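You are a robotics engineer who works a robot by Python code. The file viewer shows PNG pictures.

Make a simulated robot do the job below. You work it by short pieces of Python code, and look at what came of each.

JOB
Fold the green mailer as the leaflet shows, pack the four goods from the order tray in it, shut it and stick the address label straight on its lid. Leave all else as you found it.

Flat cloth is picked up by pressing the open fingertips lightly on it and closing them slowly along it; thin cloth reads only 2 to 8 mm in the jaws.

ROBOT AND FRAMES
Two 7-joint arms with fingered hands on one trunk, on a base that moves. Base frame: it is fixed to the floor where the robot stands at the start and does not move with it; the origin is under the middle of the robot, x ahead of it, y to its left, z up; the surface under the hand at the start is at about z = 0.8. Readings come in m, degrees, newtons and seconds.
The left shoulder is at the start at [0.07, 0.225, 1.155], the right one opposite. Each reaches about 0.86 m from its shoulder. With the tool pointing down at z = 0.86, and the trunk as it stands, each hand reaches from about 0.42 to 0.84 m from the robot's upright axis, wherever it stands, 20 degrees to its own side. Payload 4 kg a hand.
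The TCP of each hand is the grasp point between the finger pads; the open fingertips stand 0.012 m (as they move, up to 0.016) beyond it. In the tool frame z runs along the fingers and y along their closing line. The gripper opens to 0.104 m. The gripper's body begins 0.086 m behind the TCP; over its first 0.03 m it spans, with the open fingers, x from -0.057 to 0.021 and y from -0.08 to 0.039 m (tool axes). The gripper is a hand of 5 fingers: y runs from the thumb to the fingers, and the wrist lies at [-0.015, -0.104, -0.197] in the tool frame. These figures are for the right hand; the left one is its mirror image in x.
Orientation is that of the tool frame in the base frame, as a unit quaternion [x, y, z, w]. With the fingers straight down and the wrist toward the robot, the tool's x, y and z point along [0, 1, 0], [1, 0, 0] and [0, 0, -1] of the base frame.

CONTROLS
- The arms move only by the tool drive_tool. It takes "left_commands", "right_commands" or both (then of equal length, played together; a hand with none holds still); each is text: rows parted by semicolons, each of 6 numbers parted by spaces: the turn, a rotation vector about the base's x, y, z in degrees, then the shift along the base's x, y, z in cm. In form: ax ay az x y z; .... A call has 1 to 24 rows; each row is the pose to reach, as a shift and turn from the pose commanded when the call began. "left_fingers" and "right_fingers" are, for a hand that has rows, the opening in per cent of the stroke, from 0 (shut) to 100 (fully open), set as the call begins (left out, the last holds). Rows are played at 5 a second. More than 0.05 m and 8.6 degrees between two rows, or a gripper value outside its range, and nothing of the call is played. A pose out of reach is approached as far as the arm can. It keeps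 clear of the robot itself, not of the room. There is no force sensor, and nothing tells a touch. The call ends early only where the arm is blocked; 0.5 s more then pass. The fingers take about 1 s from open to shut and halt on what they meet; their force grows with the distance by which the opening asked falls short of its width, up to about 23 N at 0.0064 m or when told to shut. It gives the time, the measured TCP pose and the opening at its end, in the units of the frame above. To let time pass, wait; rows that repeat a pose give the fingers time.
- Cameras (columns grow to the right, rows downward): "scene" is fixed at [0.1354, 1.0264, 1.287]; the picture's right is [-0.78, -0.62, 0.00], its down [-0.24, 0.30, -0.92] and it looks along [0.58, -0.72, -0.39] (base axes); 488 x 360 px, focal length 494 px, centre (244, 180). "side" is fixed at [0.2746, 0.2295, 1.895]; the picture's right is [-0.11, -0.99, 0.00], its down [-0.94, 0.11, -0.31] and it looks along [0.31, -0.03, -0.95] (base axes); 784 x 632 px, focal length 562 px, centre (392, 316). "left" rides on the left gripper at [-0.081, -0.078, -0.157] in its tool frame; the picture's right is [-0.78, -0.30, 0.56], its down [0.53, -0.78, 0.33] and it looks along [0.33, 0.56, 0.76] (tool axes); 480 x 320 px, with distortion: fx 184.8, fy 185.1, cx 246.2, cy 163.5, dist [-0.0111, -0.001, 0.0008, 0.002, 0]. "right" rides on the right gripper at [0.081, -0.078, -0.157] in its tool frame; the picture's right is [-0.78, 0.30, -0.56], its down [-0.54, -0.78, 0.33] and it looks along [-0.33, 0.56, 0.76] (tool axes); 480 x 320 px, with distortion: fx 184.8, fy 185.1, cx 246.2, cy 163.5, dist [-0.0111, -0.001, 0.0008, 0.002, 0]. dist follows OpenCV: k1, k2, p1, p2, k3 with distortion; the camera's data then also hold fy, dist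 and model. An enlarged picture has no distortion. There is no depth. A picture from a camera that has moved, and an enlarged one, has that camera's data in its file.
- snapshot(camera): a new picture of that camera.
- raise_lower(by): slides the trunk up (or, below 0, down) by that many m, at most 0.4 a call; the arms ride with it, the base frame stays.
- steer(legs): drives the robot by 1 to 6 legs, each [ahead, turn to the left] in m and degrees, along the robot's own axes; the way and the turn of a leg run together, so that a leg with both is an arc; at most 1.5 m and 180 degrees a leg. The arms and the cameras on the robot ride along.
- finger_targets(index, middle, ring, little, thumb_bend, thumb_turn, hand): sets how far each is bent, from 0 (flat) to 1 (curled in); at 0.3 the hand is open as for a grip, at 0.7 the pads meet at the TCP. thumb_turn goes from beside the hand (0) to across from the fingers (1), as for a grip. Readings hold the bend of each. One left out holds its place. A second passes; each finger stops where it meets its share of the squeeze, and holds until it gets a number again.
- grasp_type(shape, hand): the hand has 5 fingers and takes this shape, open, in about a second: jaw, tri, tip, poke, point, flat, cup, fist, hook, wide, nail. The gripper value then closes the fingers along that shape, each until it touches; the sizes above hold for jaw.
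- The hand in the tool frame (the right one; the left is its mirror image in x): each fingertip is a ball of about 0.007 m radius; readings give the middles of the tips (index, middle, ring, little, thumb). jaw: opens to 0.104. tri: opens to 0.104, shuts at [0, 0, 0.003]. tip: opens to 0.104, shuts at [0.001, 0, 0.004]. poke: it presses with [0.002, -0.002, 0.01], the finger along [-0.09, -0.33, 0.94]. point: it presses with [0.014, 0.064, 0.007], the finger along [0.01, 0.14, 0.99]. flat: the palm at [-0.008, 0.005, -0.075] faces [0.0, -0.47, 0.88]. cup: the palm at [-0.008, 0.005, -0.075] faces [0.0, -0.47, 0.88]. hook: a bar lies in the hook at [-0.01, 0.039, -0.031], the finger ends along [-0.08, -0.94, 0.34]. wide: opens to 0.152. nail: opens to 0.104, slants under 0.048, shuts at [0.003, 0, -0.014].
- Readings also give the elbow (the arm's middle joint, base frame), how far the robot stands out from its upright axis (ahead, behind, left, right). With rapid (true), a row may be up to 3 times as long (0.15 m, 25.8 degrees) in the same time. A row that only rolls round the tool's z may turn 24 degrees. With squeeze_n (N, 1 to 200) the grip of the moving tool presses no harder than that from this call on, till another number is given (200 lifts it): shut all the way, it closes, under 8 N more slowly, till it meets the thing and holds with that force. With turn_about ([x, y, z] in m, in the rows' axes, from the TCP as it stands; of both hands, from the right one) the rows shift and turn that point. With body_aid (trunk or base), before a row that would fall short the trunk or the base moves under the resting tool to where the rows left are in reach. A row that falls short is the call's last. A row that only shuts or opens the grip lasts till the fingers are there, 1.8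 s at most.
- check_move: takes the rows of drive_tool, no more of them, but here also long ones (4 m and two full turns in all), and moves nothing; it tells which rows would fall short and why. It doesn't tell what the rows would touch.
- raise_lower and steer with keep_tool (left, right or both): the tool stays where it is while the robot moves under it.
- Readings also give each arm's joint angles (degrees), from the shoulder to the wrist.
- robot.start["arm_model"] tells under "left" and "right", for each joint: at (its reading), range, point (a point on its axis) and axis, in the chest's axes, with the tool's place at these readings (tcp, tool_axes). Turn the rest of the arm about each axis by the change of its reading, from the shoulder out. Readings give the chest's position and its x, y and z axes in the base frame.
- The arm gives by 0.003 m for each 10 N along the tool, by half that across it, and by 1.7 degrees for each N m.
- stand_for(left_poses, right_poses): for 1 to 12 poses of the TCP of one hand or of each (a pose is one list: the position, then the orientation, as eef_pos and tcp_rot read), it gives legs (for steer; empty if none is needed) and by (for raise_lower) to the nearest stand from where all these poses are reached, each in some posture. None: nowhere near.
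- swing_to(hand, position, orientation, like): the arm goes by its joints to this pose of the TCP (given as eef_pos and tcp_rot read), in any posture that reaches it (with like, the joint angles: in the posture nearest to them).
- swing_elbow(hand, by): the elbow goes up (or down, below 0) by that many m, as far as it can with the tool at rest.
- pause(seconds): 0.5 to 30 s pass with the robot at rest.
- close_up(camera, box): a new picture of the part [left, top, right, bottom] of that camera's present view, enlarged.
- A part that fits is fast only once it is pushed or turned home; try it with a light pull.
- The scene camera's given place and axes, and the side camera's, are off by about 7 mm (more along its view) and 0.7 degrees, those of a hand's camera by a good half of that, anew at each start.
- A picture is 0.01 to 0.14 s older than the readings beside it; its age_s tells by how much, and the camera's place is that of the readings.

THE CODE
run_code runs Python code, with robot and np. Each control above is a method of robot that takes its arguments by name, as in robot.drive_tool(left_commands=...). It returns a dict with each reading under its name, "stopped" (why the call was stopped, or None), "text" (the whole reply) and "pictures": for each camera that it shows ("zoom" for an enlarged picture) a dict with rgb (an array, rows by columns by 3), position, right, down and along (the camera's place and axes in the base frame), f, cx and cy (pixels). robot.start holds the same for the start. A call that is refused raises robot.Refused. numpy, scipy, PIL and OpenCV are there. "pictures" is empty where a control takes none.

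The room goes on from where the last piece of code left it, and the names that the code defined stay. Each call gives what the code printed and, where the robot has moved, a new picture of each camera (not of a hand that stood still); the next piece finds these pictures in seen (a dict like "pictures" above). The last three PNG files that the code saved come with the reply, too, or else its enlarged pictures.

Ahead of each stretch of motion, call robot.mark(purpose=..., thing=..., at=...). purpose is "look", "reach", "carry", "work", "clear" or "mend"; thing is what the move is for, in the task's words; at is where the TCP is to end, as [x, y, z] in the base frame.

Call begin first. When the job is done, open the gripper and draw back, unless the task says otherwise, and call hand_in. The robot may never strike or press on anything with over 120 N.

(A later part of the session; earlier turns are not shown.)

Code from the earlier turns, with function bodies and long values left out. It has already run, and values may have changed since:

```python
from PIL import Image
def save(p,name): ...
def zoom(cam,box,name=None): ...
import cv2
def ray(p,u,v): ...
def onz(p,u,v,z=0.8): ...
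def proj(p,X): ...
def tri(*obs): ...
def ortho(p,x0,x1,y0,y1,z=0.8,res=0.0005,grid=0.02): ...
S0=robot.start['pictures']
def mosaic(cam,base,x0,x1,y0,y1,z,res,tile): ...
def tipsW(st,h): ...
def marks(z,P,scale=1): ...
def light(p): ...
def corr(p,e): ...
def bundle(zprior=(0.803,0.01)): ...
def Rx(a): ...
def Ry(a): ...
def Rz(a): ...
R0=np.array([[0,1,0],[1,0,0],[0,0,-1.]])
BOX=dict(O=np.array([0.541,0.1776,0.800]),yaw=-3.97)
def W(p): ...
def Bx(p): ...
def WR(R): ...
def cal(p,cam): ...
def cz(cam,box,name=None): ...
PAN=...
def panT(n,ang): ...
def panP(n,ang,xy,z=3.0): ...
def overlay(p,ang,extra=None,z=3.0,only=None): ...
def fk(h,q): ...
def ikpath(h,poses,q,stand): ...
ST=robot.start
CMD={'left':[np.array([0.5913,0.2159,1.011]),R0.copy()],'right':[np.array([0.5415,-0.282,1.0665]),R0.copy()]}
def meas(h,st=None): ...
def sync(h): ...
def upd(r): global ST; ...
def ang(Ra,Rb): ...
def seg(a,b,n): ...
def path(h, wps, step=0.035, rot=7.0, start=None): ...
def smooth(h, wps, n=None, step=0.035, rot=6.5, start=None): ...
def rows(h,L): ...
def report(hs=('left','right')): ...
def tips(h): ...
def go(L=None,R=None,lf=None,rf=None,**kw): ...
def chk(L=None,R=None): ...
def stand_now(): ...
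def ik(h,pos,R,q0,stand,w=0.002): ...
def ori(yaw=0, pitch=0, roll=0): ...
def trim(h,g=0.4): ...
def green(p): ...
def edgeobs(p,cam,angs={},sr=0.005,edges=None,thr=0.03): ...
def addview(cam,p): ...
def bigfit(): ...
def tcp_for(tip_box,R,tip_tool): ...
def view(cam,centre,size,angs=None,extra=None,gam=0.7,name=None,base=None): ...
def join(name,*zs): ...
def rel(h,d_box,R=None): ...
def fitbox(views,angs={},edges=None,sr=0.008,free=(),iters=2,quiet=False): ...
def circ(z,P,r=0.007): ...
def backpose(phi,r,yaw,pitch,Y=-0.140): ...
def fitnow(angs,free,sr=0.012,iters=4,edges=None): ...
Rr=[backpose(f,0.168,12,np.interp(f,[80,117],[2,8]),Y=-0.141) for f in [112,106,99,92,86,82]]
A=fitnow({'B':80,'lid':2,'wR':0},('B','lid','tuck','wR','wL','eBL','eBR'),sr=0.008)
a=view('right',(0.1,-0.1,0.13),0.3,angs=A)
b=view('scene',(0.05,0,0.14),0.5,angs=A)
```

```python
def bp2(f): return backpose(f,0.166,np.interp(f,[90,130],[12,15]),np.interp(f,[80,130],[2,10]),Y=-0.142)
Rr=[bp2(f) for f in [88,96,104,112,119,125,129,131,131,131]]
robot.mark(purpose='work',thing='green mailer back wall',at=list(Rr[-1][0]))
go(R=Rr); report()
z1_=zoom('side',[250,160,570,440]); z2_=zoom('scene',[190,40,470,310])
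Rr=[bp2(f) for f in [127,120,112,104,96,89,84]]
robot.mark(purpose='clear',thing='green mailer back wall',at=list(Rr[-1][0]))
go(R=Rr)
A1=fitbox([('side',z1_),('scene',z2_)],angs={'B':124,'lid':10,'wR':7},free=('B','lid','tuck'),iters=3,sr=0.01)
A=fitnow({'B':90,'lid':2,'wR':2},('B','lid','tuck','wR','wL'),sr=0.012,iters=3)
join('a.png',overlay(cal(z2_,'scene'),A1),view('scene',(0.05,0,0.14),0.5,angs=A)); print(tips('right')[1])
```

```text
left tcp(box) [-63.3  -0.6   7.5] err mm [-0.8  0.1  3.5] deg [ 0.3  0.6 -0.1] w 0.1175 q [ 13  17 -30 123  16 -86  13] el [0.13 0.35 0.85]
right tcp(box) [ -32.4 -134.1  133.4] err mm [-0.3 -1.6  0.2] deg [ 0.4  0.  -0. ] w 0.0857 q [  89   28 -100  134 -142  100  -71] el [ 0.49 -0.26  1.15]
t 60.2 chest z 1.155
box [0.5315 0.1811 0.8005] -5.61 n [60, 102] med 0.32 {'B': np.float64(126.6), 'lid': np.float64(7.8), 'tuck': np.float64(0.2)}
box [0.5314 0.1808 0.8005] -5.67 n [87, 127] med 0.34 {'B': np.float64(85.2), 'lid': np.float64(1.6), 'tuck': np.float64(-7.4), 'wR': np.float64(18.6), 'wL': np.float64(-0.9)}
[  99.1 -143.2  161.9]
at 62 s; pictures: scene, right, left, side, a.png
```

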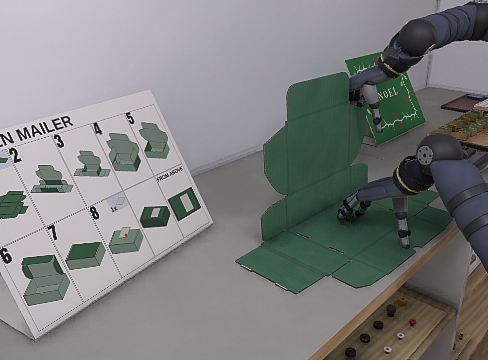

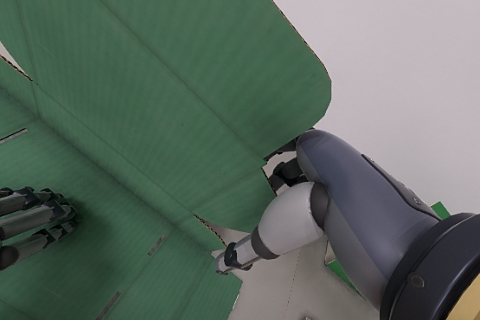

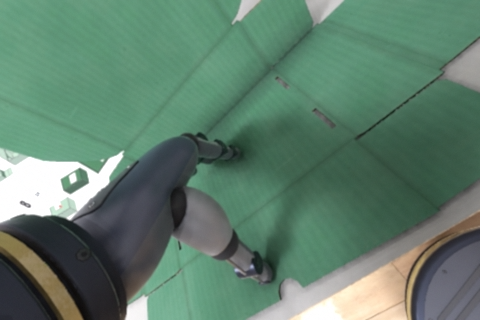

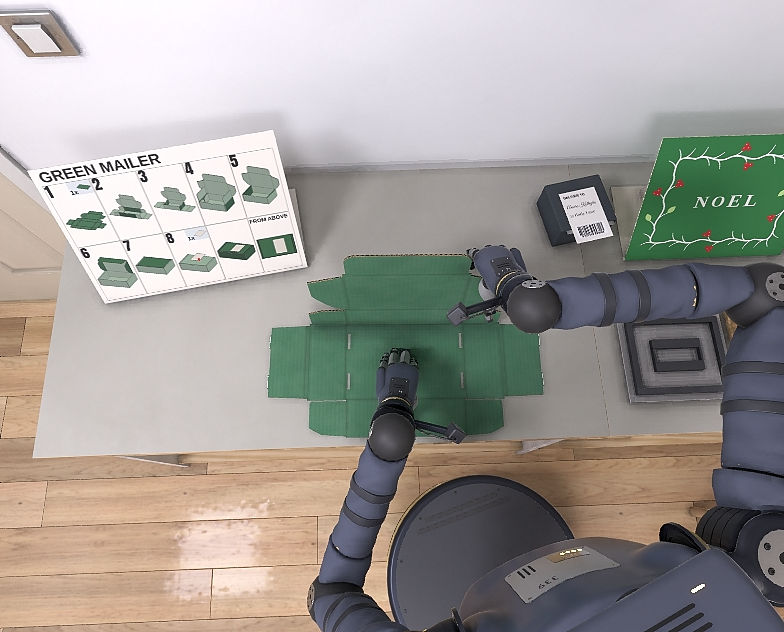

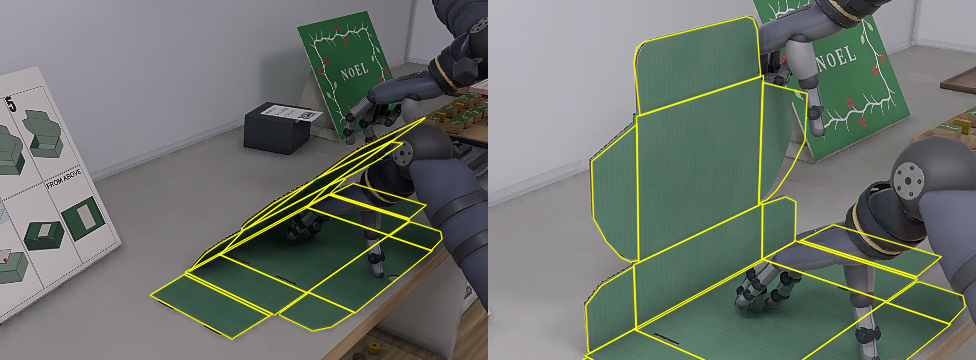

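```python
A=fitnow({'B':84,'lid':1,'wR':3},('B','lid','tuck','wR','wL'),sr=0.006,iters=3)
A=fitbox([('side',zoom('side',[290,230,520,400])),('scene',zoom('scene',[230,50,430,270])),('right',zoom('right',[150,0,390,260]))],angs=A,free=('B','lid','tuck','wR','wL'),sr=0.003)
b=view('side',(0.1,-0.135,0.165),0.13,angs=A); a=view('scene',(0.1,-0.135,0.17),0.12,angs=A)
join('a.png',a,b['im'][100:460,100:700],view('right',(0.1,-0.135,0.18),0.07))
P=panP('wR',A,[(244,-143)],z=0); print(P*1000,tips('right')[1],ST['right_fingertips'][1])
```

```text
box [0.5314 0.1808 0.8005] -5.66 n [117, 132] med 0.35 {'B': np.float64(85.1), 'lid': np.float64(-0.1), 'tuck': np.float64(1.4), 'wR': np.float64(2.4), 'wL': np.float64(1.6)}
box [0.5314 0.1805 0.8005] -5.69 n [72, 104, 18] med 0.42 {'B': np.float64(85.1), 'lid': np.float64(-0.2), 'tuck': np.float64(1.6), 'wR': np.float64(1.9), 'wL': np.float64(1.7)}
[[  92.6344 -143.0302  166.8534]] [  99.1 -142.8  161.9] [-0.0123, 0.0003, 0.0048]
at 62 s; pictures: a.png
```

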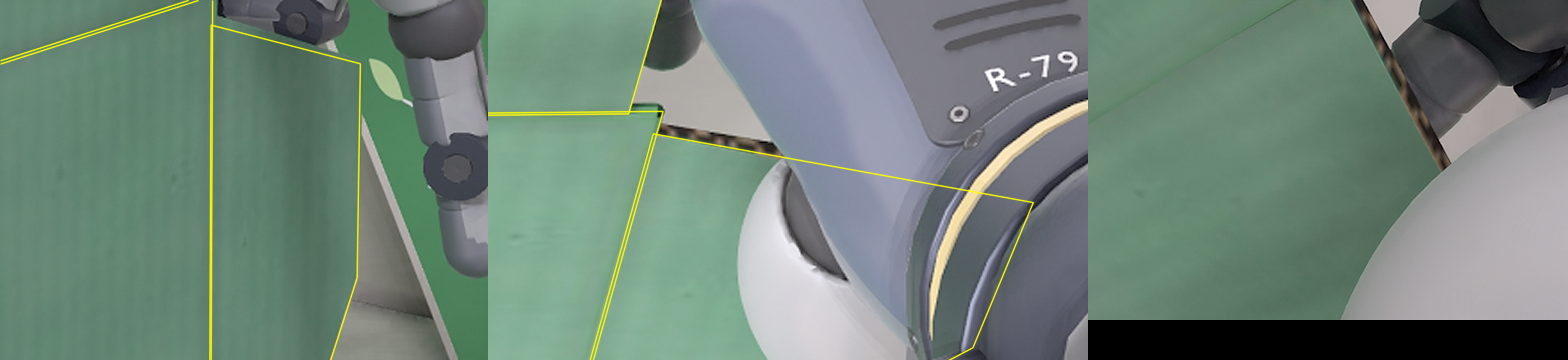

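```python
MCP=np.array([[0.009,0.024,-0.064],[-0.010,0.028,-0.069],[-0.028,0.025,-0.070],[-0.045,0.018,-0.072]])
LNK=[(0.038,0.022,0.015),(0.042,0.025,0.016),(0.039,0.023,0.015),(0.031,0.019,0.014)]
def finger_pts(i,tip):
    m=MCP[i];L=LNK[i];d=np.array(tip)-m;D=np.linalg.norm(d)
    b=np.linspace(0,2.0,200);zc=L[0]+L[1]*np.exp(-1j*b)+L[2]*np.exp(-1j*1.65*b)
    k=np.argmin(np.abs(np.abs(zc)-D));e=d/D;n=np.cross([-1,0,0],e);n/=np.linalg.norm(n)
    rot=np.exp(-1j*np.angle(zc[k]));J=[0,L[0]*rot,(L[0]+L[1]*np.exp(-1j*b[k]))*rot]
    return [m+j.real*e+j.imag*n for j in np.array(J,complex)]+[np.array(tip)]
def hand_spheres(h,tp):
    tp=np.array(tp,float).copy()
    if h=='left': tp[:,0]*=-1
    S=[]
    def cap(a,b,ra,rb,tag,n=4):
        for t in np.linspace(0,1,n): S.append((np.array(a)+(np.array(b)-np.array(a))*t,ra+(rb-ra)*t,tag))
    for i in range(4):
        J=finger_pts(i,tp[i]);cap(J[0],J[1],.009,.008,'f%d'%i);cap(J[1],J[2],.008,.0075,'f%d'%i,3);cap(J[2],J[3],.0075,.0068,'t%d'%i,3)
        cap(MCP[i]+[0,-0.008,-0.008],[-0.015+(MCP[i][0]+0.018)*0.55,-0.042,-0.118],.014,.02,'palm',5)
    base=np.array([0.002,-0.040,-0.100]);d=tp[4]-base;D=np.linalg.norm(d);e=d/D;n=np.cross([1,0,0],e);n/=np.linalg.norm(n);n=n*(-np.sign(n[1]))
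    bul=np.sqrt(max(0,0.106**2-D*D))*0.42
    J1=base+e*D*0.45+n*bul*0.7;J2=base+e*D*(0.81+bul*2)+n*bul
    cap(base,J1,.017,.012,'thenar');cap(J1,J2,.009,.009,'f4');cap(J2,tp[4],.009,.0072,'t4',3)
    cap([-0.015,-0.060,-0.139],[-0.015,-0.104,-0.197],.036,.046,'wrist',3)
    cap([0.02,-0.075,-0.158],[0.075,-0.08,-0.162],.010,.010,'cam');S.append((np.array([0.085,-0.085,-0.166]),.022,'cam'))
    P=np.array([s[0] for s in S]);
    if h=='left': P[:,0]*=-1
    return P,np.array([s[1] for s in S]),[s[2] for s in S]
def hand_world(h,pose,tp):
    P,r,t=hand_spheres(h,tp);return pose[0]+P@pose[1].T,r,t
def pan_dist(n,ang,Pb):
    R,t=panT(n,ang);Q=(Pb-t)@R;poly=np.array(PAN[n][3],np.float32)
    d2=np.array([max(0,-cv2.pointPolygonTest(poly,(float(q[0]*1e3),float(q[1]*1e3)),True)) for q in Q])/1e3
    return np.hypot(d2,np.maximum(0,np.abs(Q[:,2]-0.0015)-0.0015))
def clear(h,pose,tp,ang,lim=0.012,skip=(),other=None):
    P,r,t=hand_world(h,pose,tp);Pb=Bx(P);out={}
    for n in PAN:
        if n in skip: continue
        d=pan_dist(n,ang,Pb)-r
        for i in np.where(d<lim)[0]: out[(n,t[i])]=min(out.get((n,t[i]),9),d[i])
    if other is not None:
        P2,r2,t2=other;D=np.linalg.norm(P[:,None]-P2[None],axis=2)-r[:,None]-r2[None];i,j=np.unravel_index(D.argmin(),D.shape)
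        if D[i,j]<0.05: out[('HAND:'+t2[j],t[i])]=D[i,j]
    return ' '.join('%s/%s:%.0f'%(k[0],k[1],v*1e3) for k,v in sorted(out.items(),key=lambda kv:kv[1])[:7])
def cur_hand(h): return hand_world(h,meas(h),ST[h+'_fingertips'])
def draw_hands(z,hs=('left','right')):
    im=z['im'].copy()
    for h in hs:
        P,r,t=cur_hand(h);q=proj(z,P);d=(P-z['position'])@z['along']
        for a,b,c in zip(q,r,d):
            if c>0.03 and np.abs(a).max()<4000: cv2.circle(im,(int(a[0]),int(a[1])),int(b*z['f']/c),(255,60,60),1)
    return im
join('a.png',draw_hands(view('scene',(-0.07,0,0.1),0.36)),draw_hands(view('scene',(0.04,-0.14,0.25),0.42)))
join('b.png',draw_hands(view('side',(-0.03,-0.07,0.15),0.5)))
for uv in [(130,455),(300,449),(480,442),(600,437)]: print((Bx(onz(cal(S0['side'],'side'),*uv,0.8005))*1000).round(0))
z=view('side',(-0.15,-0.12,0.0),0.16,angs=A,name='c.png')
```

```text
[-178.  526.   -0.]
[-170.  204.   -0.]
[-160. -140.   -0.]
[-153. -370.   -0.]
at 62 s; pictures: a.png, b.png, c.png
```

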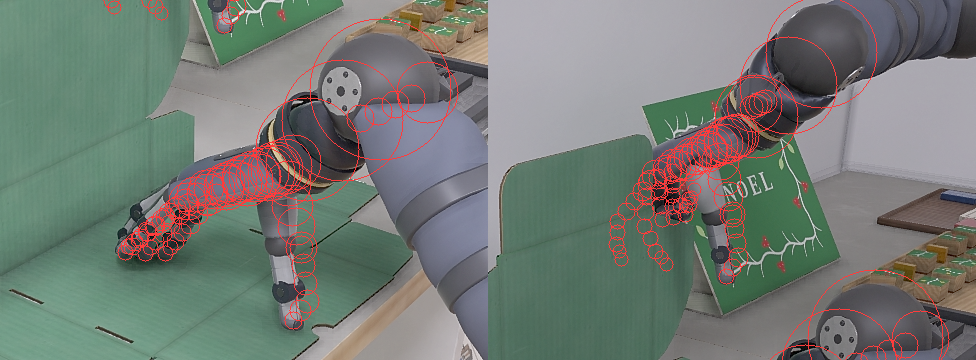

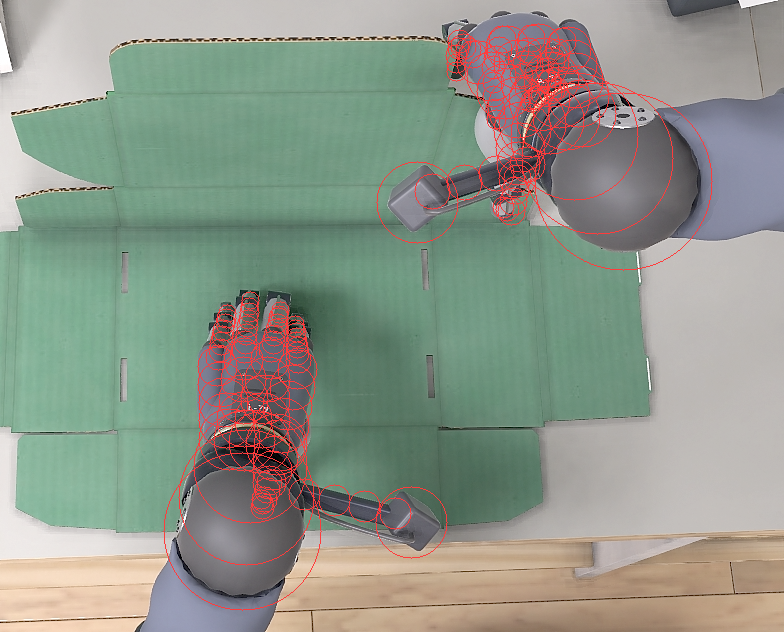

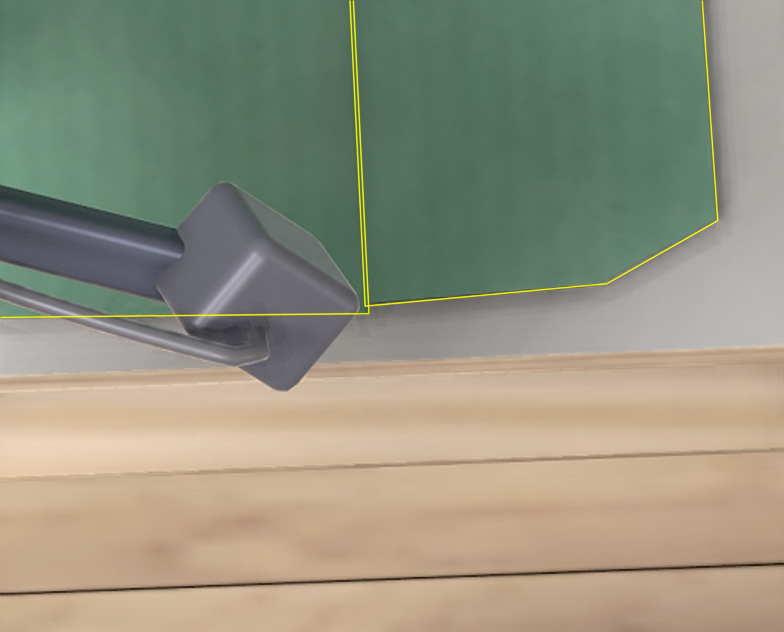

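```python
import inspect
src=None
def hand_spheres(h,tp):
    tp=np.array(tp,float).copy()
    if h=='left': tp[:,0]*=-1
    S=[]
    def cap(a,b,ra,rb,tag,n=4):
        for t in np.linspace(0,1,n): S.append((np.array(a)+(np.array(b)-np.array(a))*t,ra+(rb-ra)*t,tag))
    for i in range(4):
        J=finger_pts(i,tp[i]);cap(J[0],J[1],.010,.0085,'f%d'%i,5);cap(J[1],J[2],.0085,.008,'f%d'%i,3);cap(J[2],J[3],.008,.0068,'t%d'%i,3)
        cap(MCP[i]+[0,-0.006,-0.009],[-0.015+(MCP[i][0]+0.018)*0.55,-0.040,-0.120],.014,.02,'palm',6)
    base=np.array([0.003,-0.034,-0.098]);d=tp[4]-base;D=np.linalg.norm(d);e=d/D;n=np.cross([1,0,0],e);n/=np.linalg.norm(n);n=n*(-np.sign(n[1]))
    bul=np.sqrt(max(0,0.104**2-D*D))*0.36
    J1=base+e*D*0.47+n*bul*0.6;J2=base+e*D*(0.81+bul*4)+n*bul
    cap(base,J1,.017,.012,'thenar');cap(J1,J2,.009,.009,'f4');cap(J2,tp[4],.009,.0072,'t4',3)
    cap([-0.015,-0.060,-0.139],[-0.015,-0.104,-0.197],.034,.042,'wrist',3)
    cap([0.02,-0.075,-0.158],[0.075,-0.08,-0.162],.010,.010,'cam');S.append((np.array([0.085,-0.085,-0.166]),.022,'cam'))
    P=np.array([s[0] for s in S])
    if h=='left': P[:,0]*=-1
    return P,np.array([s[1] for s in S]),[s[2] for s in S]
MCP=MCP+[0,0.002,-0.002]
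A={'B':85,'lid':0,'wR':2,'wL':2}
RL=ori(-85,1.4)
L=smooth('left',[(W((-0.063,0.0,0.035)),ori(-10,1.4)),(W((-0.04,0.05,0.04)),ori(-60,1.4)),(W((0.003,0.078,0.04)),RL),(W((0.003,0.078,0.014)),RL)],step=0.02)
L+=path('left',[(W((0.003,0.078,0.004)),RL,0.004)],start=L[-1])
pc=Bx(CMD['right'][0])
Rr=smooth('right',[(W(pc+[0.012,-0.09,0.0]),None),(W((0.08,-0.33,0.17)),ori(25,10)),(W((-0.02,-0.36,0.16)),ori(30,15))],n=len(L)-3)
for i in range(0,len(L),2): print(i,clear('left',L[i],ST['left_fingertips'],A,skip=('floor','F','oL')),'|',clear('right',Rr[min(i,len(Rr)-1)],ST['right_fingertips'],A))
chk(L=L[:24],R=(Rr+[Rr[-1]]*5)[:min(24,len(L))])
```

```text
0  | wR/t1:3 wR/f2:7 wR/t2:7 wR/f1:10
2  | 
4  | 
6  | 
8  | 
10  | 
12  | 
14  | 
16  | 
right hand would fall short: row 11, 12, 13, 14, 15, 16, 17 (row 11: joint 4 at its end (1 is at the shoulder); short by 0.008 m and 1.0 degrees; the last pose is in reach with the trunk moved by 0.15 m; with body_aid the robot looks for a place from which the rows are in reach)
left fingertips at the last pose, as now bent (base frame): [[0.535, 0.197, 0.805], [0.548, 0.188, 0.805], [0.57, 0.185, 0.812], [0.586, 0.199, 0.828], [0.548, 0.325, 0.806]]
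right fingertips at the last pose, as now bent (base frame): [[0.507, -0.155, 0.968], [0.481, -0.186, 0.957], [0.466, -0.208, 1.013], [0.469, -0.22, 1.019], [0.422, -0.2, 0.945]]
at 62 s; pictures: scene, side
```

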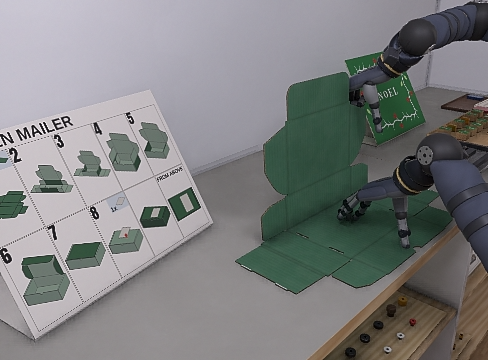

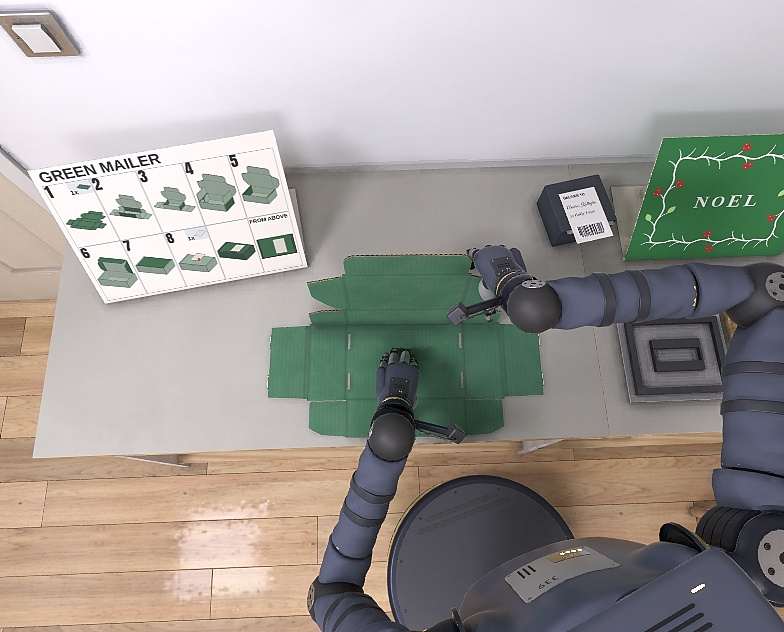

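```python
Rr=smooth('right',[(W(pc+[0.012,-0.09,0.0]),None),(W((0.09,-0.30,0.16)),ori(22,6)),(W((0.06,-0.34,0.14)),ori(25,6))],n=len(L)-3)
robot.mark(purpose='reach',thing='green mailer',at=list(L[-1][0]))
go(L=L,R=Rr); report(); print(tips('left'))
A=fitnow({'B':85,'lid':0,'wR':2},('B','lid','tuck','wR','wL'),sr=0.006,iters=2)
Og=np.array([0.411,0.10,0.8005]); yg=-4.0
def boxmove(h,O1,y1,t):
    O=BOX['O']+(O1-BOX['O'])*t; dy=(y1-BOX['yaw'])*t
    return (O+Rz(dy)@(HOLD[0]-BOX['O']),Rz(dy)@HOLD[1])
HOLD=[x.copy() for x in CMD['left']]
robot.mark(purpose='work',thing='green mailer',at=list(boxmove('left',Og,yg,1)[0]))
go(L=[boxmove('left',Og,yg,t) for t in (0.03,0.08,0.14,0.2)]); report(['left']); print(tips('left'))
join('a.png',view('side',(0,0,0),0.65,angs=A))
```

```text
left tcp(box) [ 2.6 78.4  9. ] err mm [-0.4  0.5  5. ] deg [ 0.5 -0.5  0.1] w 0.1115 q [ 44  23 -33  75  76 -95 -74] el [0.26 0.41 0.94]
right tcp(box) [  59.8 -338.1  141.6] err mm [0.  1.9 1.6] deg [ 0.2 -0.1 -0.2] w 0.0846 q [  88   81  -95  135 -132   59 -120] el [ 0.31 -0.5   1.15]
t 66.1 chest z 1.1551
[[  1.3  14.7   9.2]
 [ 20.5   6.5   9.6]
 [ 38.4   6.8  14.8]
 [ 52.1  23.6  31.1]
 [  0.9 140.9   8.3]]
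box [0.5313 0.1807 0.8005] -5.65 n [122, 124] med 0.35 {'B': np.float64(85.0), 'lid': np.float64(0.3), 'tuck': np.float64(1.0), 'wR': np.float64(2.2), 'wL': np.float64(1.2)}
left tcp(box) [-18.4  59.6   8.6] err mm [1.3 0.1 4.6] deg [ 0.1 -0.6 -0.1] w 0.1171 q [ 40  24 -32  83  76 -94 -70] el [0.24 0.41 0.93]
t 67.4 chest z 1.155
[[-18.7  -7.1  10.9]
 [  1.6 -12.2   8.2]
 [ 17.5 -11.9  14.9]
 [ 31.2   4.9  31.1]
 [-17.3 125.4   8.3]]
at 67 s; pictures: scene, right, left, side, a.png
```

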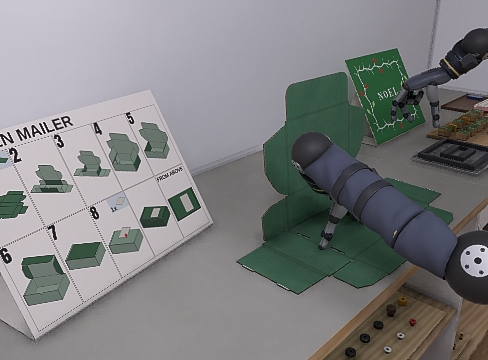

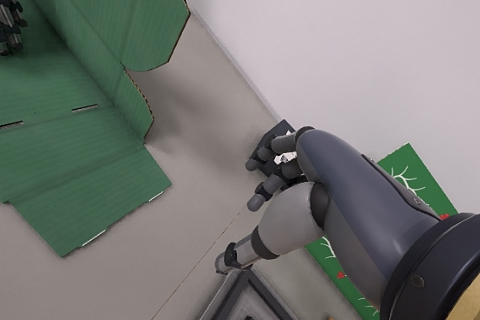

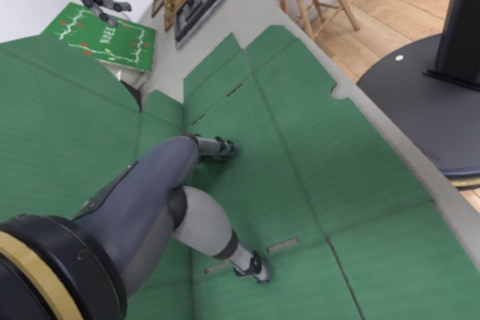

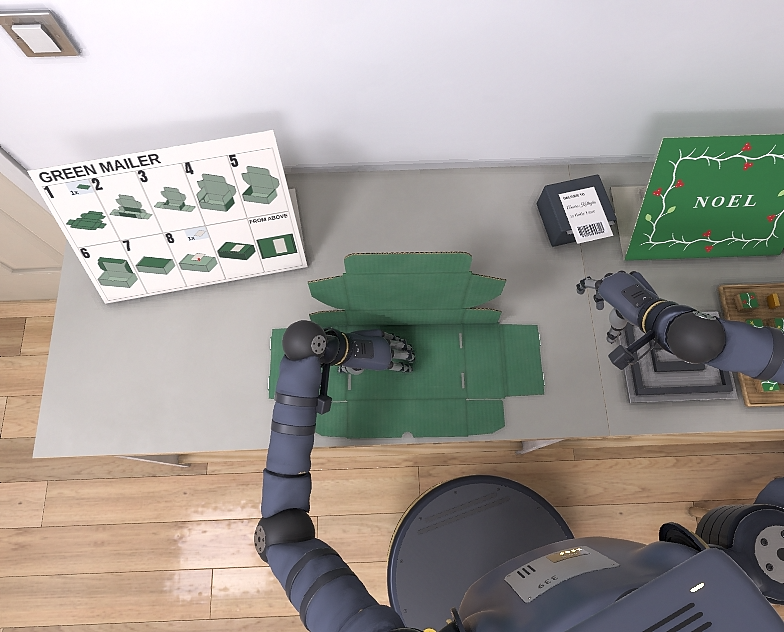

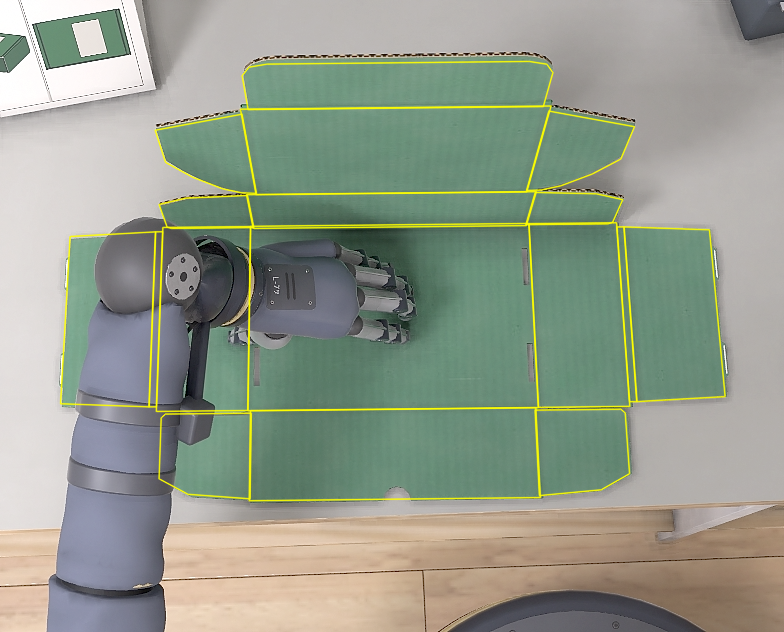

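```python
A=fitnow({'B':84,'lid':0,'wR':2},('B','lid','tuck','wR','wL'),sr=0.006,iters=3)
vs=[('side',zoom('side',[290,230,520,400])),('scene',zoom('scene',[230,50,430,270])),('side',zoom('side',[250,290,570,450]))]
A={'B':84,'lid':0,'wR':2,'wL':2}
TH=np.array([0.0028,-0.0274,-0.0156])
TP_TH=[[0.003,-0.003,-0.045],[-0.0093,-0.0037,-0.0472],[-0.0253,-0.007,-0.055],[-0.0357,-0.0078,-0.0614],list(TH)]
RL=ori(-85,1.4); holdL=(W((0.005,0.082,0.004)),RL)
oth=hand_world('left',holdL,ST['left_fingertips'])
def fpose(X,z,Y=-0.07,yaw=15,pitch=-4):
    R=ori(yaw,pitch); return (tcp_for((X,Y,z),R,TH),R)
test=[fpose(-0.17,0.04),fpose(-0.158,0.007),fpose(-0.118,0.07),fpose(-0.0865,0.058),fpose(-0.043,0.0485)]
for t,f in zip(test,(0,0,60,90,135)): print(f,clear('right',t,TP_TH,dict(A,F=f),other=oth),'| L',clear('left',holdL,ST['left_fingertips'],dict(A,F=f),skip=('floor','oL')))
chk(R=[(W((-0.02,-0.24,0.11)),ori(22,0))]+test)
```

```text
box [0.5302 0.1796 0.8005] -5.4 n [122, 117] med 0.34 {'B': np.float64(84.3), 'lid': np.float64(-0.0), 'tuck': np.float64(0.7), 'wR': np.float64(2.0), 'wL': np.float64(1.2)}
0  | L 
0 F/t4:2 F/f0:5 F/f1:5 F/t0:9 F/t1:11 F/f2:11 | L 
60 F/t4:1 | L 
90 F/t4:-0 F/t0:11 | L 
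135 F/t4:-0 F/f0:9 F/t0:9 | L 
every row is in reach
right fingertips at the last pose, as now bent (base frame): [[0.545, 0.128, 0.825], [0.508, 0.104, 0.828], [0.508, 0.09, 0.889], [0.509, 0.078, 0.895], [0.447, 0.105, 0.835]]
at 67 s; pictures: scene, side, 300_zoom.png, 301_zoom.png, 302_zoom.png
```

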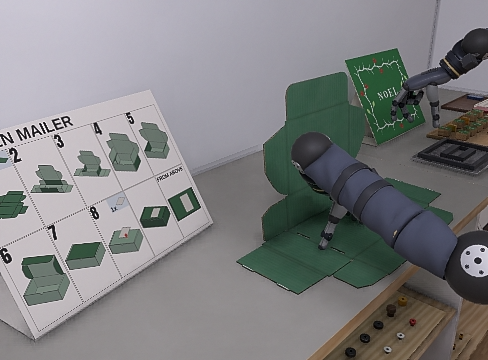

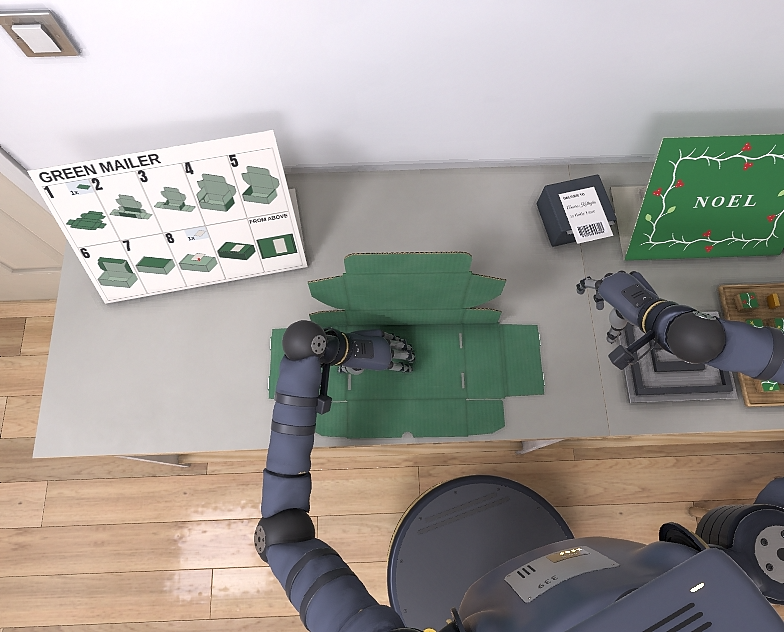

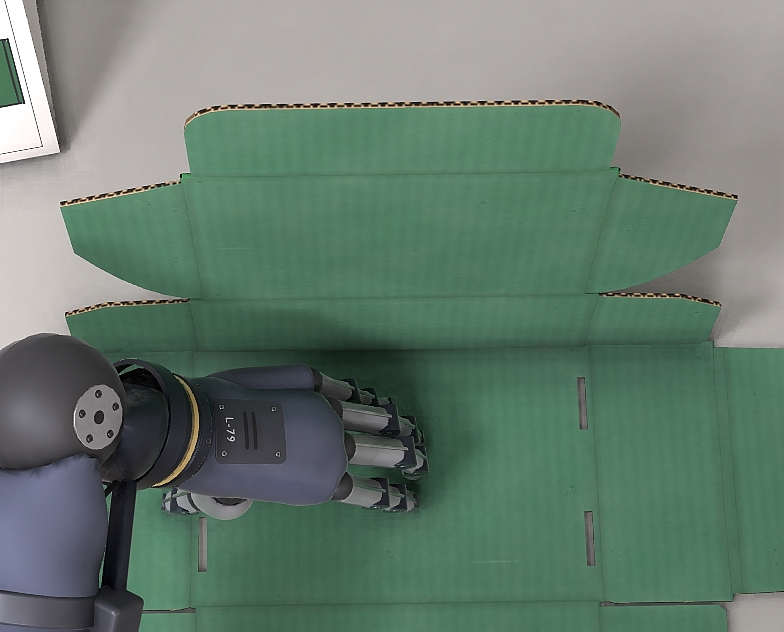

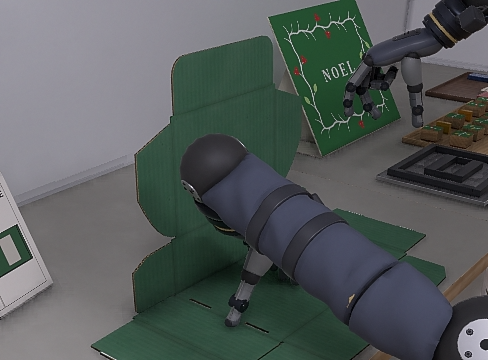

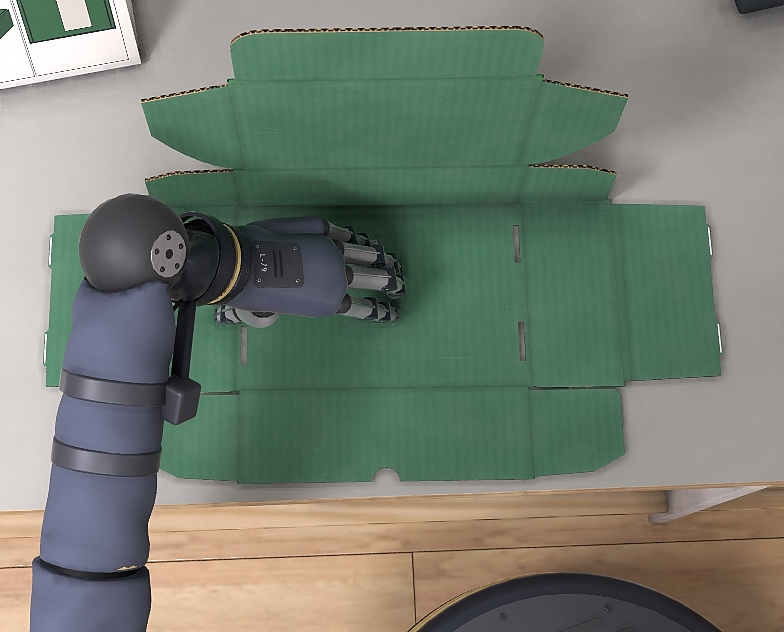

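```python
upd(robot.grasp_type(shape='nail',hand='right'))
pre=fpose(-0.162,0.032)
robot.mark(purpose='reach',thing='green mailer front wall',at=list(fpose(-0.152,0.006)[0]))
Rr=smooth('right',[(W((-0.05,-0.22,0.11)),ori(20,0)),(pre[0]+[0,0,0.05],pre[1]),pre],step=0.03)
L=path('left',[(CMD['left'][0]+[0,0,0.012],None),(holdL[0]+[0,0,0.012],RL,0.012),holdL+(0.004,)])
go(L=L,R=Rr,rf=38); report()
upd(robot.finger_targets(hand='right',index=0.93))
print(tips('left')[[0,1,4]],tips('right')[[0,4]],ST['right_fingertips'],ST['right_bend'])
A=fitnow(A,('B',),sr=0.004,iters=2)
join('a.png',view('right',(-0.155,-0.07,0.02),0.11,angs=A),view('left',(-0.15,-0.07,0.02),0.12,angs=A))
```

```text
left tcp(box) [ 5.2 83.2  8.7] err mm [0.3 1.1 4.7] deg [ 0.3 -0.4 -0.1] w 0.1136 q [ 44  23 -33  74  77 -95 -75] el [0.26 0.4  0.95]
right tcp(box) [-135.   -64.    14.7] err mm [1.1 1.8 0.2] deg [ 0.2 -0.2 -0.2] w 0.0392 q [  76    8 -107  120 -140   98  -60] el [ 0.48 -0.15  1.08]
t 72.3 chest z 1.1586
[[  4.2  19.   10. ]
 [ 23.2  10.7   7.9]
 [  3.8 147.    7.4]] [[-134.7  -57.4   41.3]
 [-160.8  -69.7   31.1]] [[0.0063, 0.0002, -0.0267], [-0.0092, -0.0041, -0.047], [-0.0252, -0.0067, -0.0556], [-0.0374, -0.0083, -0.0607], [0.001, -0.0275, -0.0147]] [0.82, 0.93, 0.95, 0.96, 0.44, 1.0]
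box [0.5302 0.1796 0.8005] -5.42 n [94, 112] med 0.44 {'B': np.float64(84.3)}
at 74 s; pictures: scene, right, left, side, a.png
```

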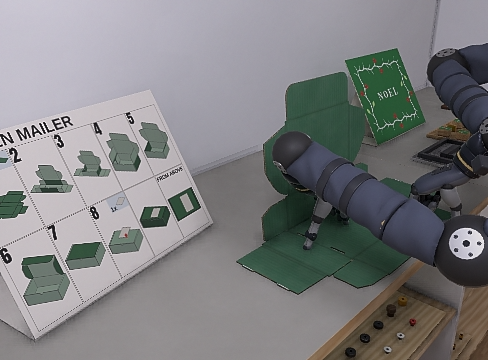

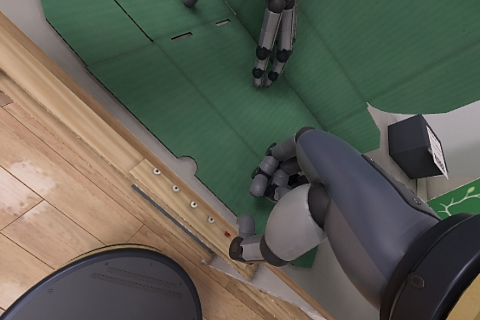

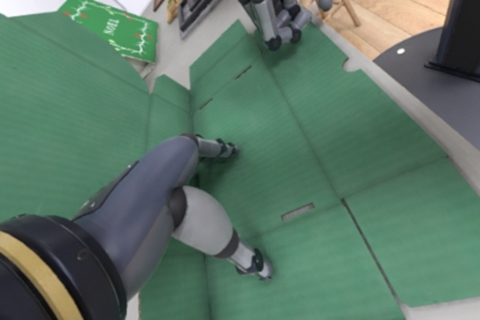

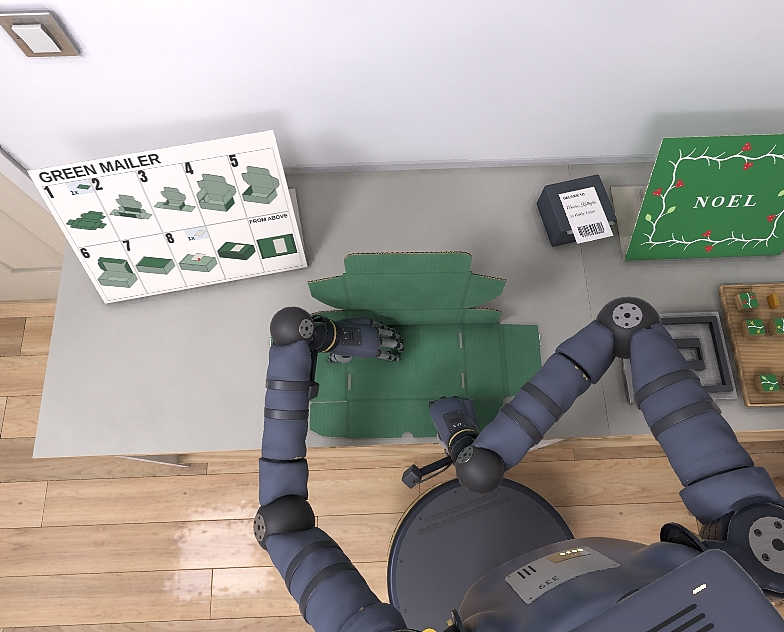

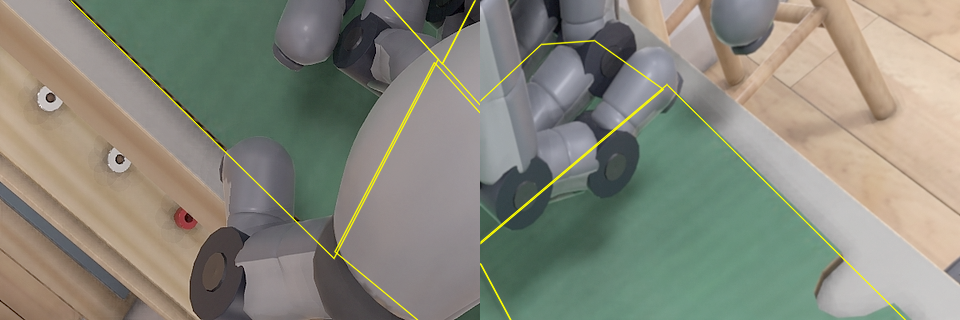

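```python
robot.mark(purpose='work',thing='green mailer front wall',at=list(rel('right',(9,0,-25))[0]))
go(R=path('right',[rel('right',(1.5,0,-15))+(0.008,),rel('right',(2,0,-25))+(0.004,),rel('right',(9,0,-25))+(0.0025,)])); report(); print(tips('right')[[0,4]],ST['right_fingertips'][4],ST['right_bend'])
join('a.png',view('right',(-0.152,-0.07,0.006),0.05,angs=A),view('left',(-0.15,-0.07,0.008),0.06,angs=A),view('scene',(-0.15,-0.07,0.008),0.08,angs=A))
```

```text
left tcp(box) [ 5.1 83.2  8.7] err mm [0.2 1.1 4.7] deg [ 0.3 -0.4 -0.1] w 0.1136 q [ 44  23 -33  74  77 -95 -75] el [0.26 0.4  0.95]
right tcp(box) [-127.1  -67.    -8. ] err mm [-0.3 -1.   2.5] deg [ 0.2 -0.1 -0.1] w 0.0189 q [  75    8 -110  118 -143   95  -60] el [ 0.48 -0.15  1.06]
t 75.5 chest z 1.1586
[[-138.8  -65.9   37.8]
 [-153.7  -72.4    9.3]] [0.0016, -0.0282, -0.0154] [0.93, 0.93, 0.95, 0.96, 0.43, 1.0]
at 76 s; pictures: scene, right, side, a.png
```

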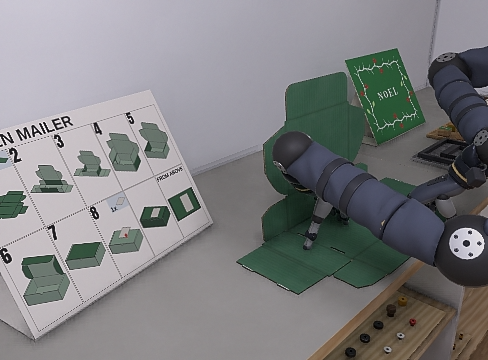

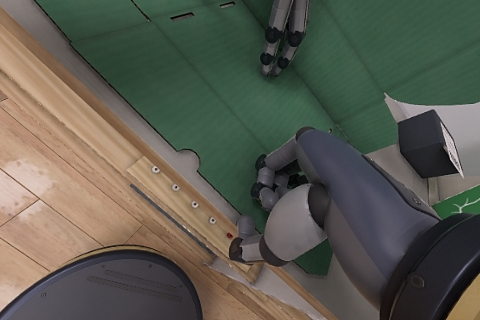

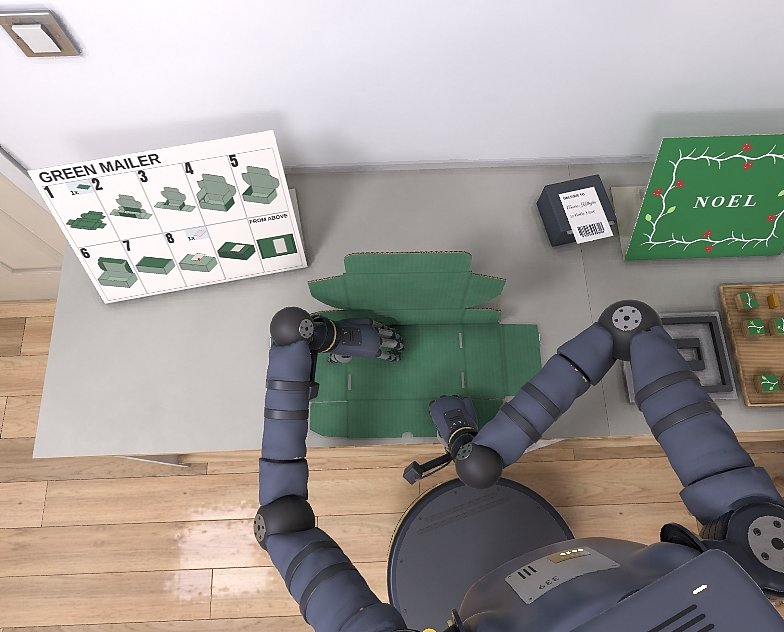

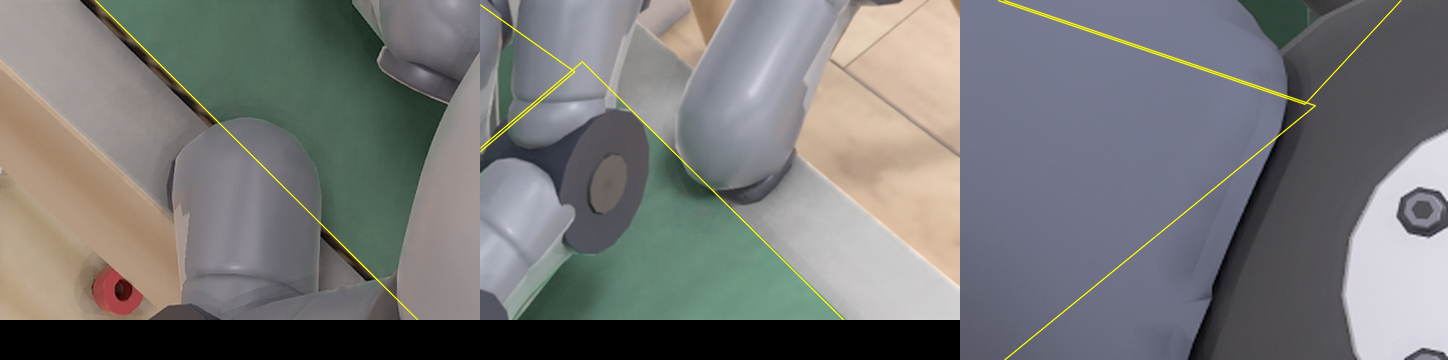

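```python
def arcF(phi,pre=4.3):
    f=np.radians(phi);return rel('right',(-2.5+71.5*(1-np.cos(f))+pre*np.cos(f),0,3+71.5*np.sin(f)-pre*np.sin(f)),CMD['right'][1])
Rr=[rel('right',(1.8,0,0),CMD['right'][1])]+[arcF(f,np.interp(f,[0,60],[4.3,3.5])) for f in (1,5,11,18,25,32,39,46,53,59,62)]
go(R=Rr); report(); print(tips('right')[[0,4]],ST['right_fingertips'][4],ST['right_bend'])
A['F']=60
join('a.png',view('right',(-0.115,-0.07,0.06),0.09),view('left',(-0.11,-0.05,0.05),0.2,angs=A))
```

```text
left tcp(box) [ 5.5 83.3  8.6] err mm [0.6 1.2 4.6] deg [ 0.3 -0.2 -0.1] w 0.1138 q [ 44  23 -33  74  77 -95 -75] el [0.26 0.4  0.95]
right tcp(box) [-90.6 -65.6  52.5] err mm [-0.7  0.4 -0.1] deg [ 0.3 -0.2 -0.2] w 0.0189 q [  82   13 -103  120 -135   95  -66] el [ 0.49 -0.18  1.11]
t 78.2 chest z 1.1586
[[-102.3  -64.6   98.3]
 [-117.2  -71.1   69.7]] [0.0016, -0.0282, -0.0154] [0.93, 0.93, 0.95, 0.96, 0.43, 1.0]
at 78 s; pictures: scene, right, side, a.png
```

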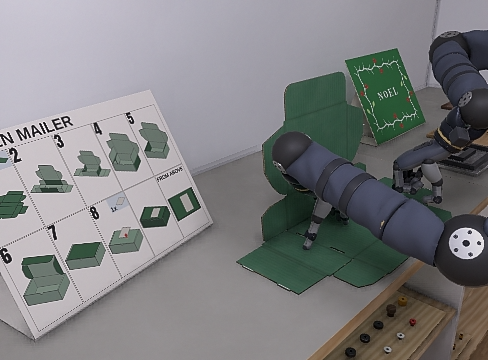

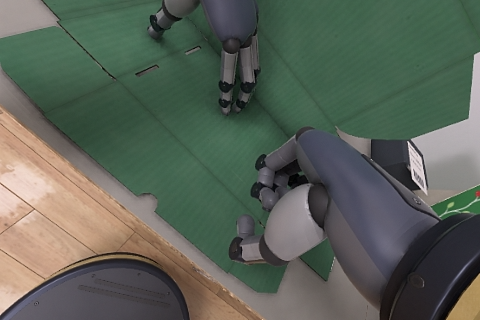

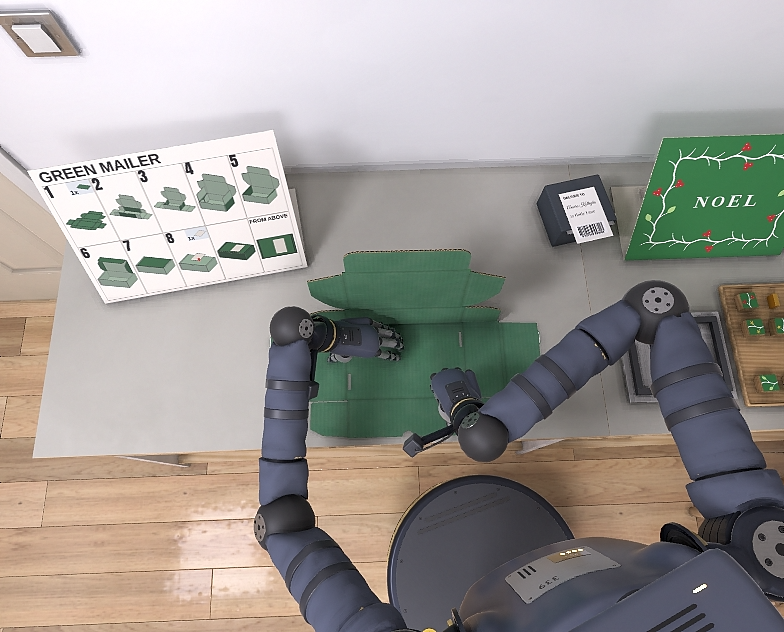

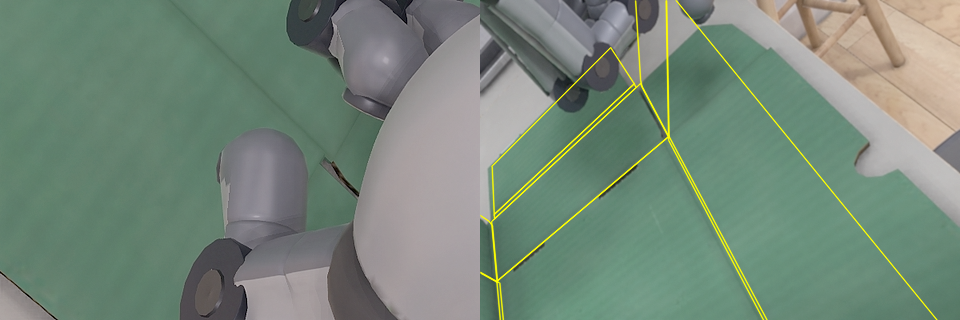

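```python
def tiny(): Image.fromarray(np.zeros((4,4,3),np.uint8)).save('t.png')
A['F']=8
vs=[('side',zoom('side',[250,230,570,450])),('scene',zoom('scene',[190,40,470,310])),('left',zoom('left',[200,0,480,320])),('right',zoom('right',[0,0,330,320]))]
A=fitbox(vs,angs=A,free=('B','F'),sr=0.007,iters=4)
join('a.png',view('right',(-0.145,-0.03,0.005),0.14,angs=A),view('left',(-0.14,-0.02,0.01),0.16,angs=A),view('scene',(-0.12,0.15,0.01),0.14,angs=A))
```

```text
box [0.5316 0.1795 0.8005] -4.81 n [98, 114, 51, 46] med 0.52 {'B': np.float64(83.8), 'F': np.float64(0.5)}
at 78 s; pictures: a.png
```

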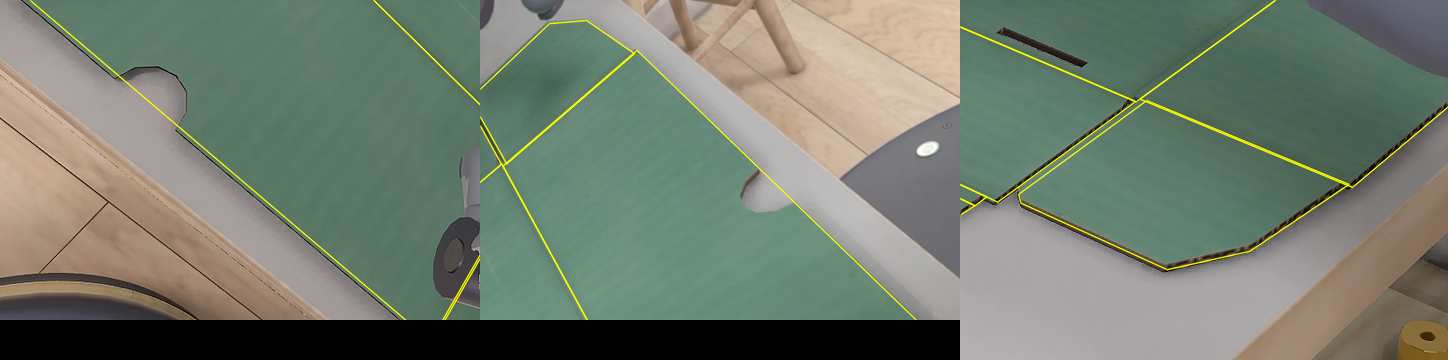

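```python
A['F']=0
def legs_sim(legs,n=8,st=None):
    x,y,hd=(st or stand_now())[:3];out=[(x,y,hd)]
    for d,t in legs:
        for i in range(n):
            m=np.radians(hd+t/n/2);x+=d/n*np.cos(m);y+=d/n*np.sin(m);hd+=t/n;out.append((x,y,hd))
    return out
def rob2w(p,R,st): return (np.array([st[0],st[1],0])+Rz(st[2])@np.array(p),Rz(st[2])@R)
st=stand_now(); print(st)
NL=((0.43,0.25,0.95),Ry(5)@R0); NR=((0.43,-0.25,0.95),Ry(5)@R0)
legs=[[-0.08,-62],[-0.235,0],[0,45]]
JAW={'right':[[0.006,0.059,0.003],[-0.011,0.059,0.004],[-0.028,0.06,0],[-0.043,0.057,-0.019],[0,-0.06,0.002]]}
JAW['left']=[[-a,b,c] for a,b,c in JAW['right']]
S=legs_sim(legs); print(S[-1])
for s_ in S[::2]:
    pl=rob2w(*NL,s_);pr=rob2w(*NR,s_);print(np.round(s_,2),pl[0].round(2),pr[0].round(2),clear('left',pl,JAW['left'],A,lim=0.05),clear('right',pr,JAW['right'],A,lim=0.05))
z=view('left',(-0.3,-0.9,-0.4),1.3); z2=cal(robot.snapshot(camera='left')['pictures']['left'],'left'); join('a.png',z)
```

```text
(0.0461, 0.0055, 13.1, 1.1586)
(np.float64(-0.18090576683489973), np.float64(0.20601155360037524), -3.8999999999999986)
[ 0.05  0.01 13.1 ] [0.41 0.35 0.95] [ 0.52 -0.14  0.95]  
[ 0.03  0.   -2.4 ] [0.47 0.24 0.95] [ 0.45 -0.26  0.95]  
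[  0.01   0.01 -17.9 ] [0.49 0.11 0.95] [ 0.34 -0.36  0.95]  
[ -0.01   0.02 -33.4 ] [ 0.49 -0.01  0.95] [ 0.21 -0.43  0.95] wR/t3:45 
[ -0.03   0.03 -48.9 ] [ 0.44 -0.13  0.95] [ 0.07 -0.46  0.95]  
[ -0.07   0.07 -48.9 ] [ 0.41 -0.09  0.95] [ 0.03 -0.42  0.95]  
[ -0.1    0.12 -48.9 ] [ 0.37 -0.04  0.95] [-0.01 -0.37  0.95]  
[ -0.14   0.16 -48.9 ] [0.33 0.   0.95] [-0.05 -0.33  0.95]  
[ -0.18   0.21 -48.9 ] [0.29 0.05 0.95] [-0.09 -0.28  0.95]  
[ -0.18   0.21 -37.65] [0.31 0.14 0.95] [ 0.01 -0.25  0.95]  
[ -0.18   0.21 -26.4 ] [0.32 0.24 0.95] [ 0.09 -0.21  0.95]  
[ -0.18   0.21 -15.15] [0.3  0.33 0.95] [ 0.17 -0.15  0.95]  
[-0.18  0.21 -3.9 ] [0.27 0.43 0.95] [ 0.23 -0.07  0.95]
at 78 s; pictures: a.png
```

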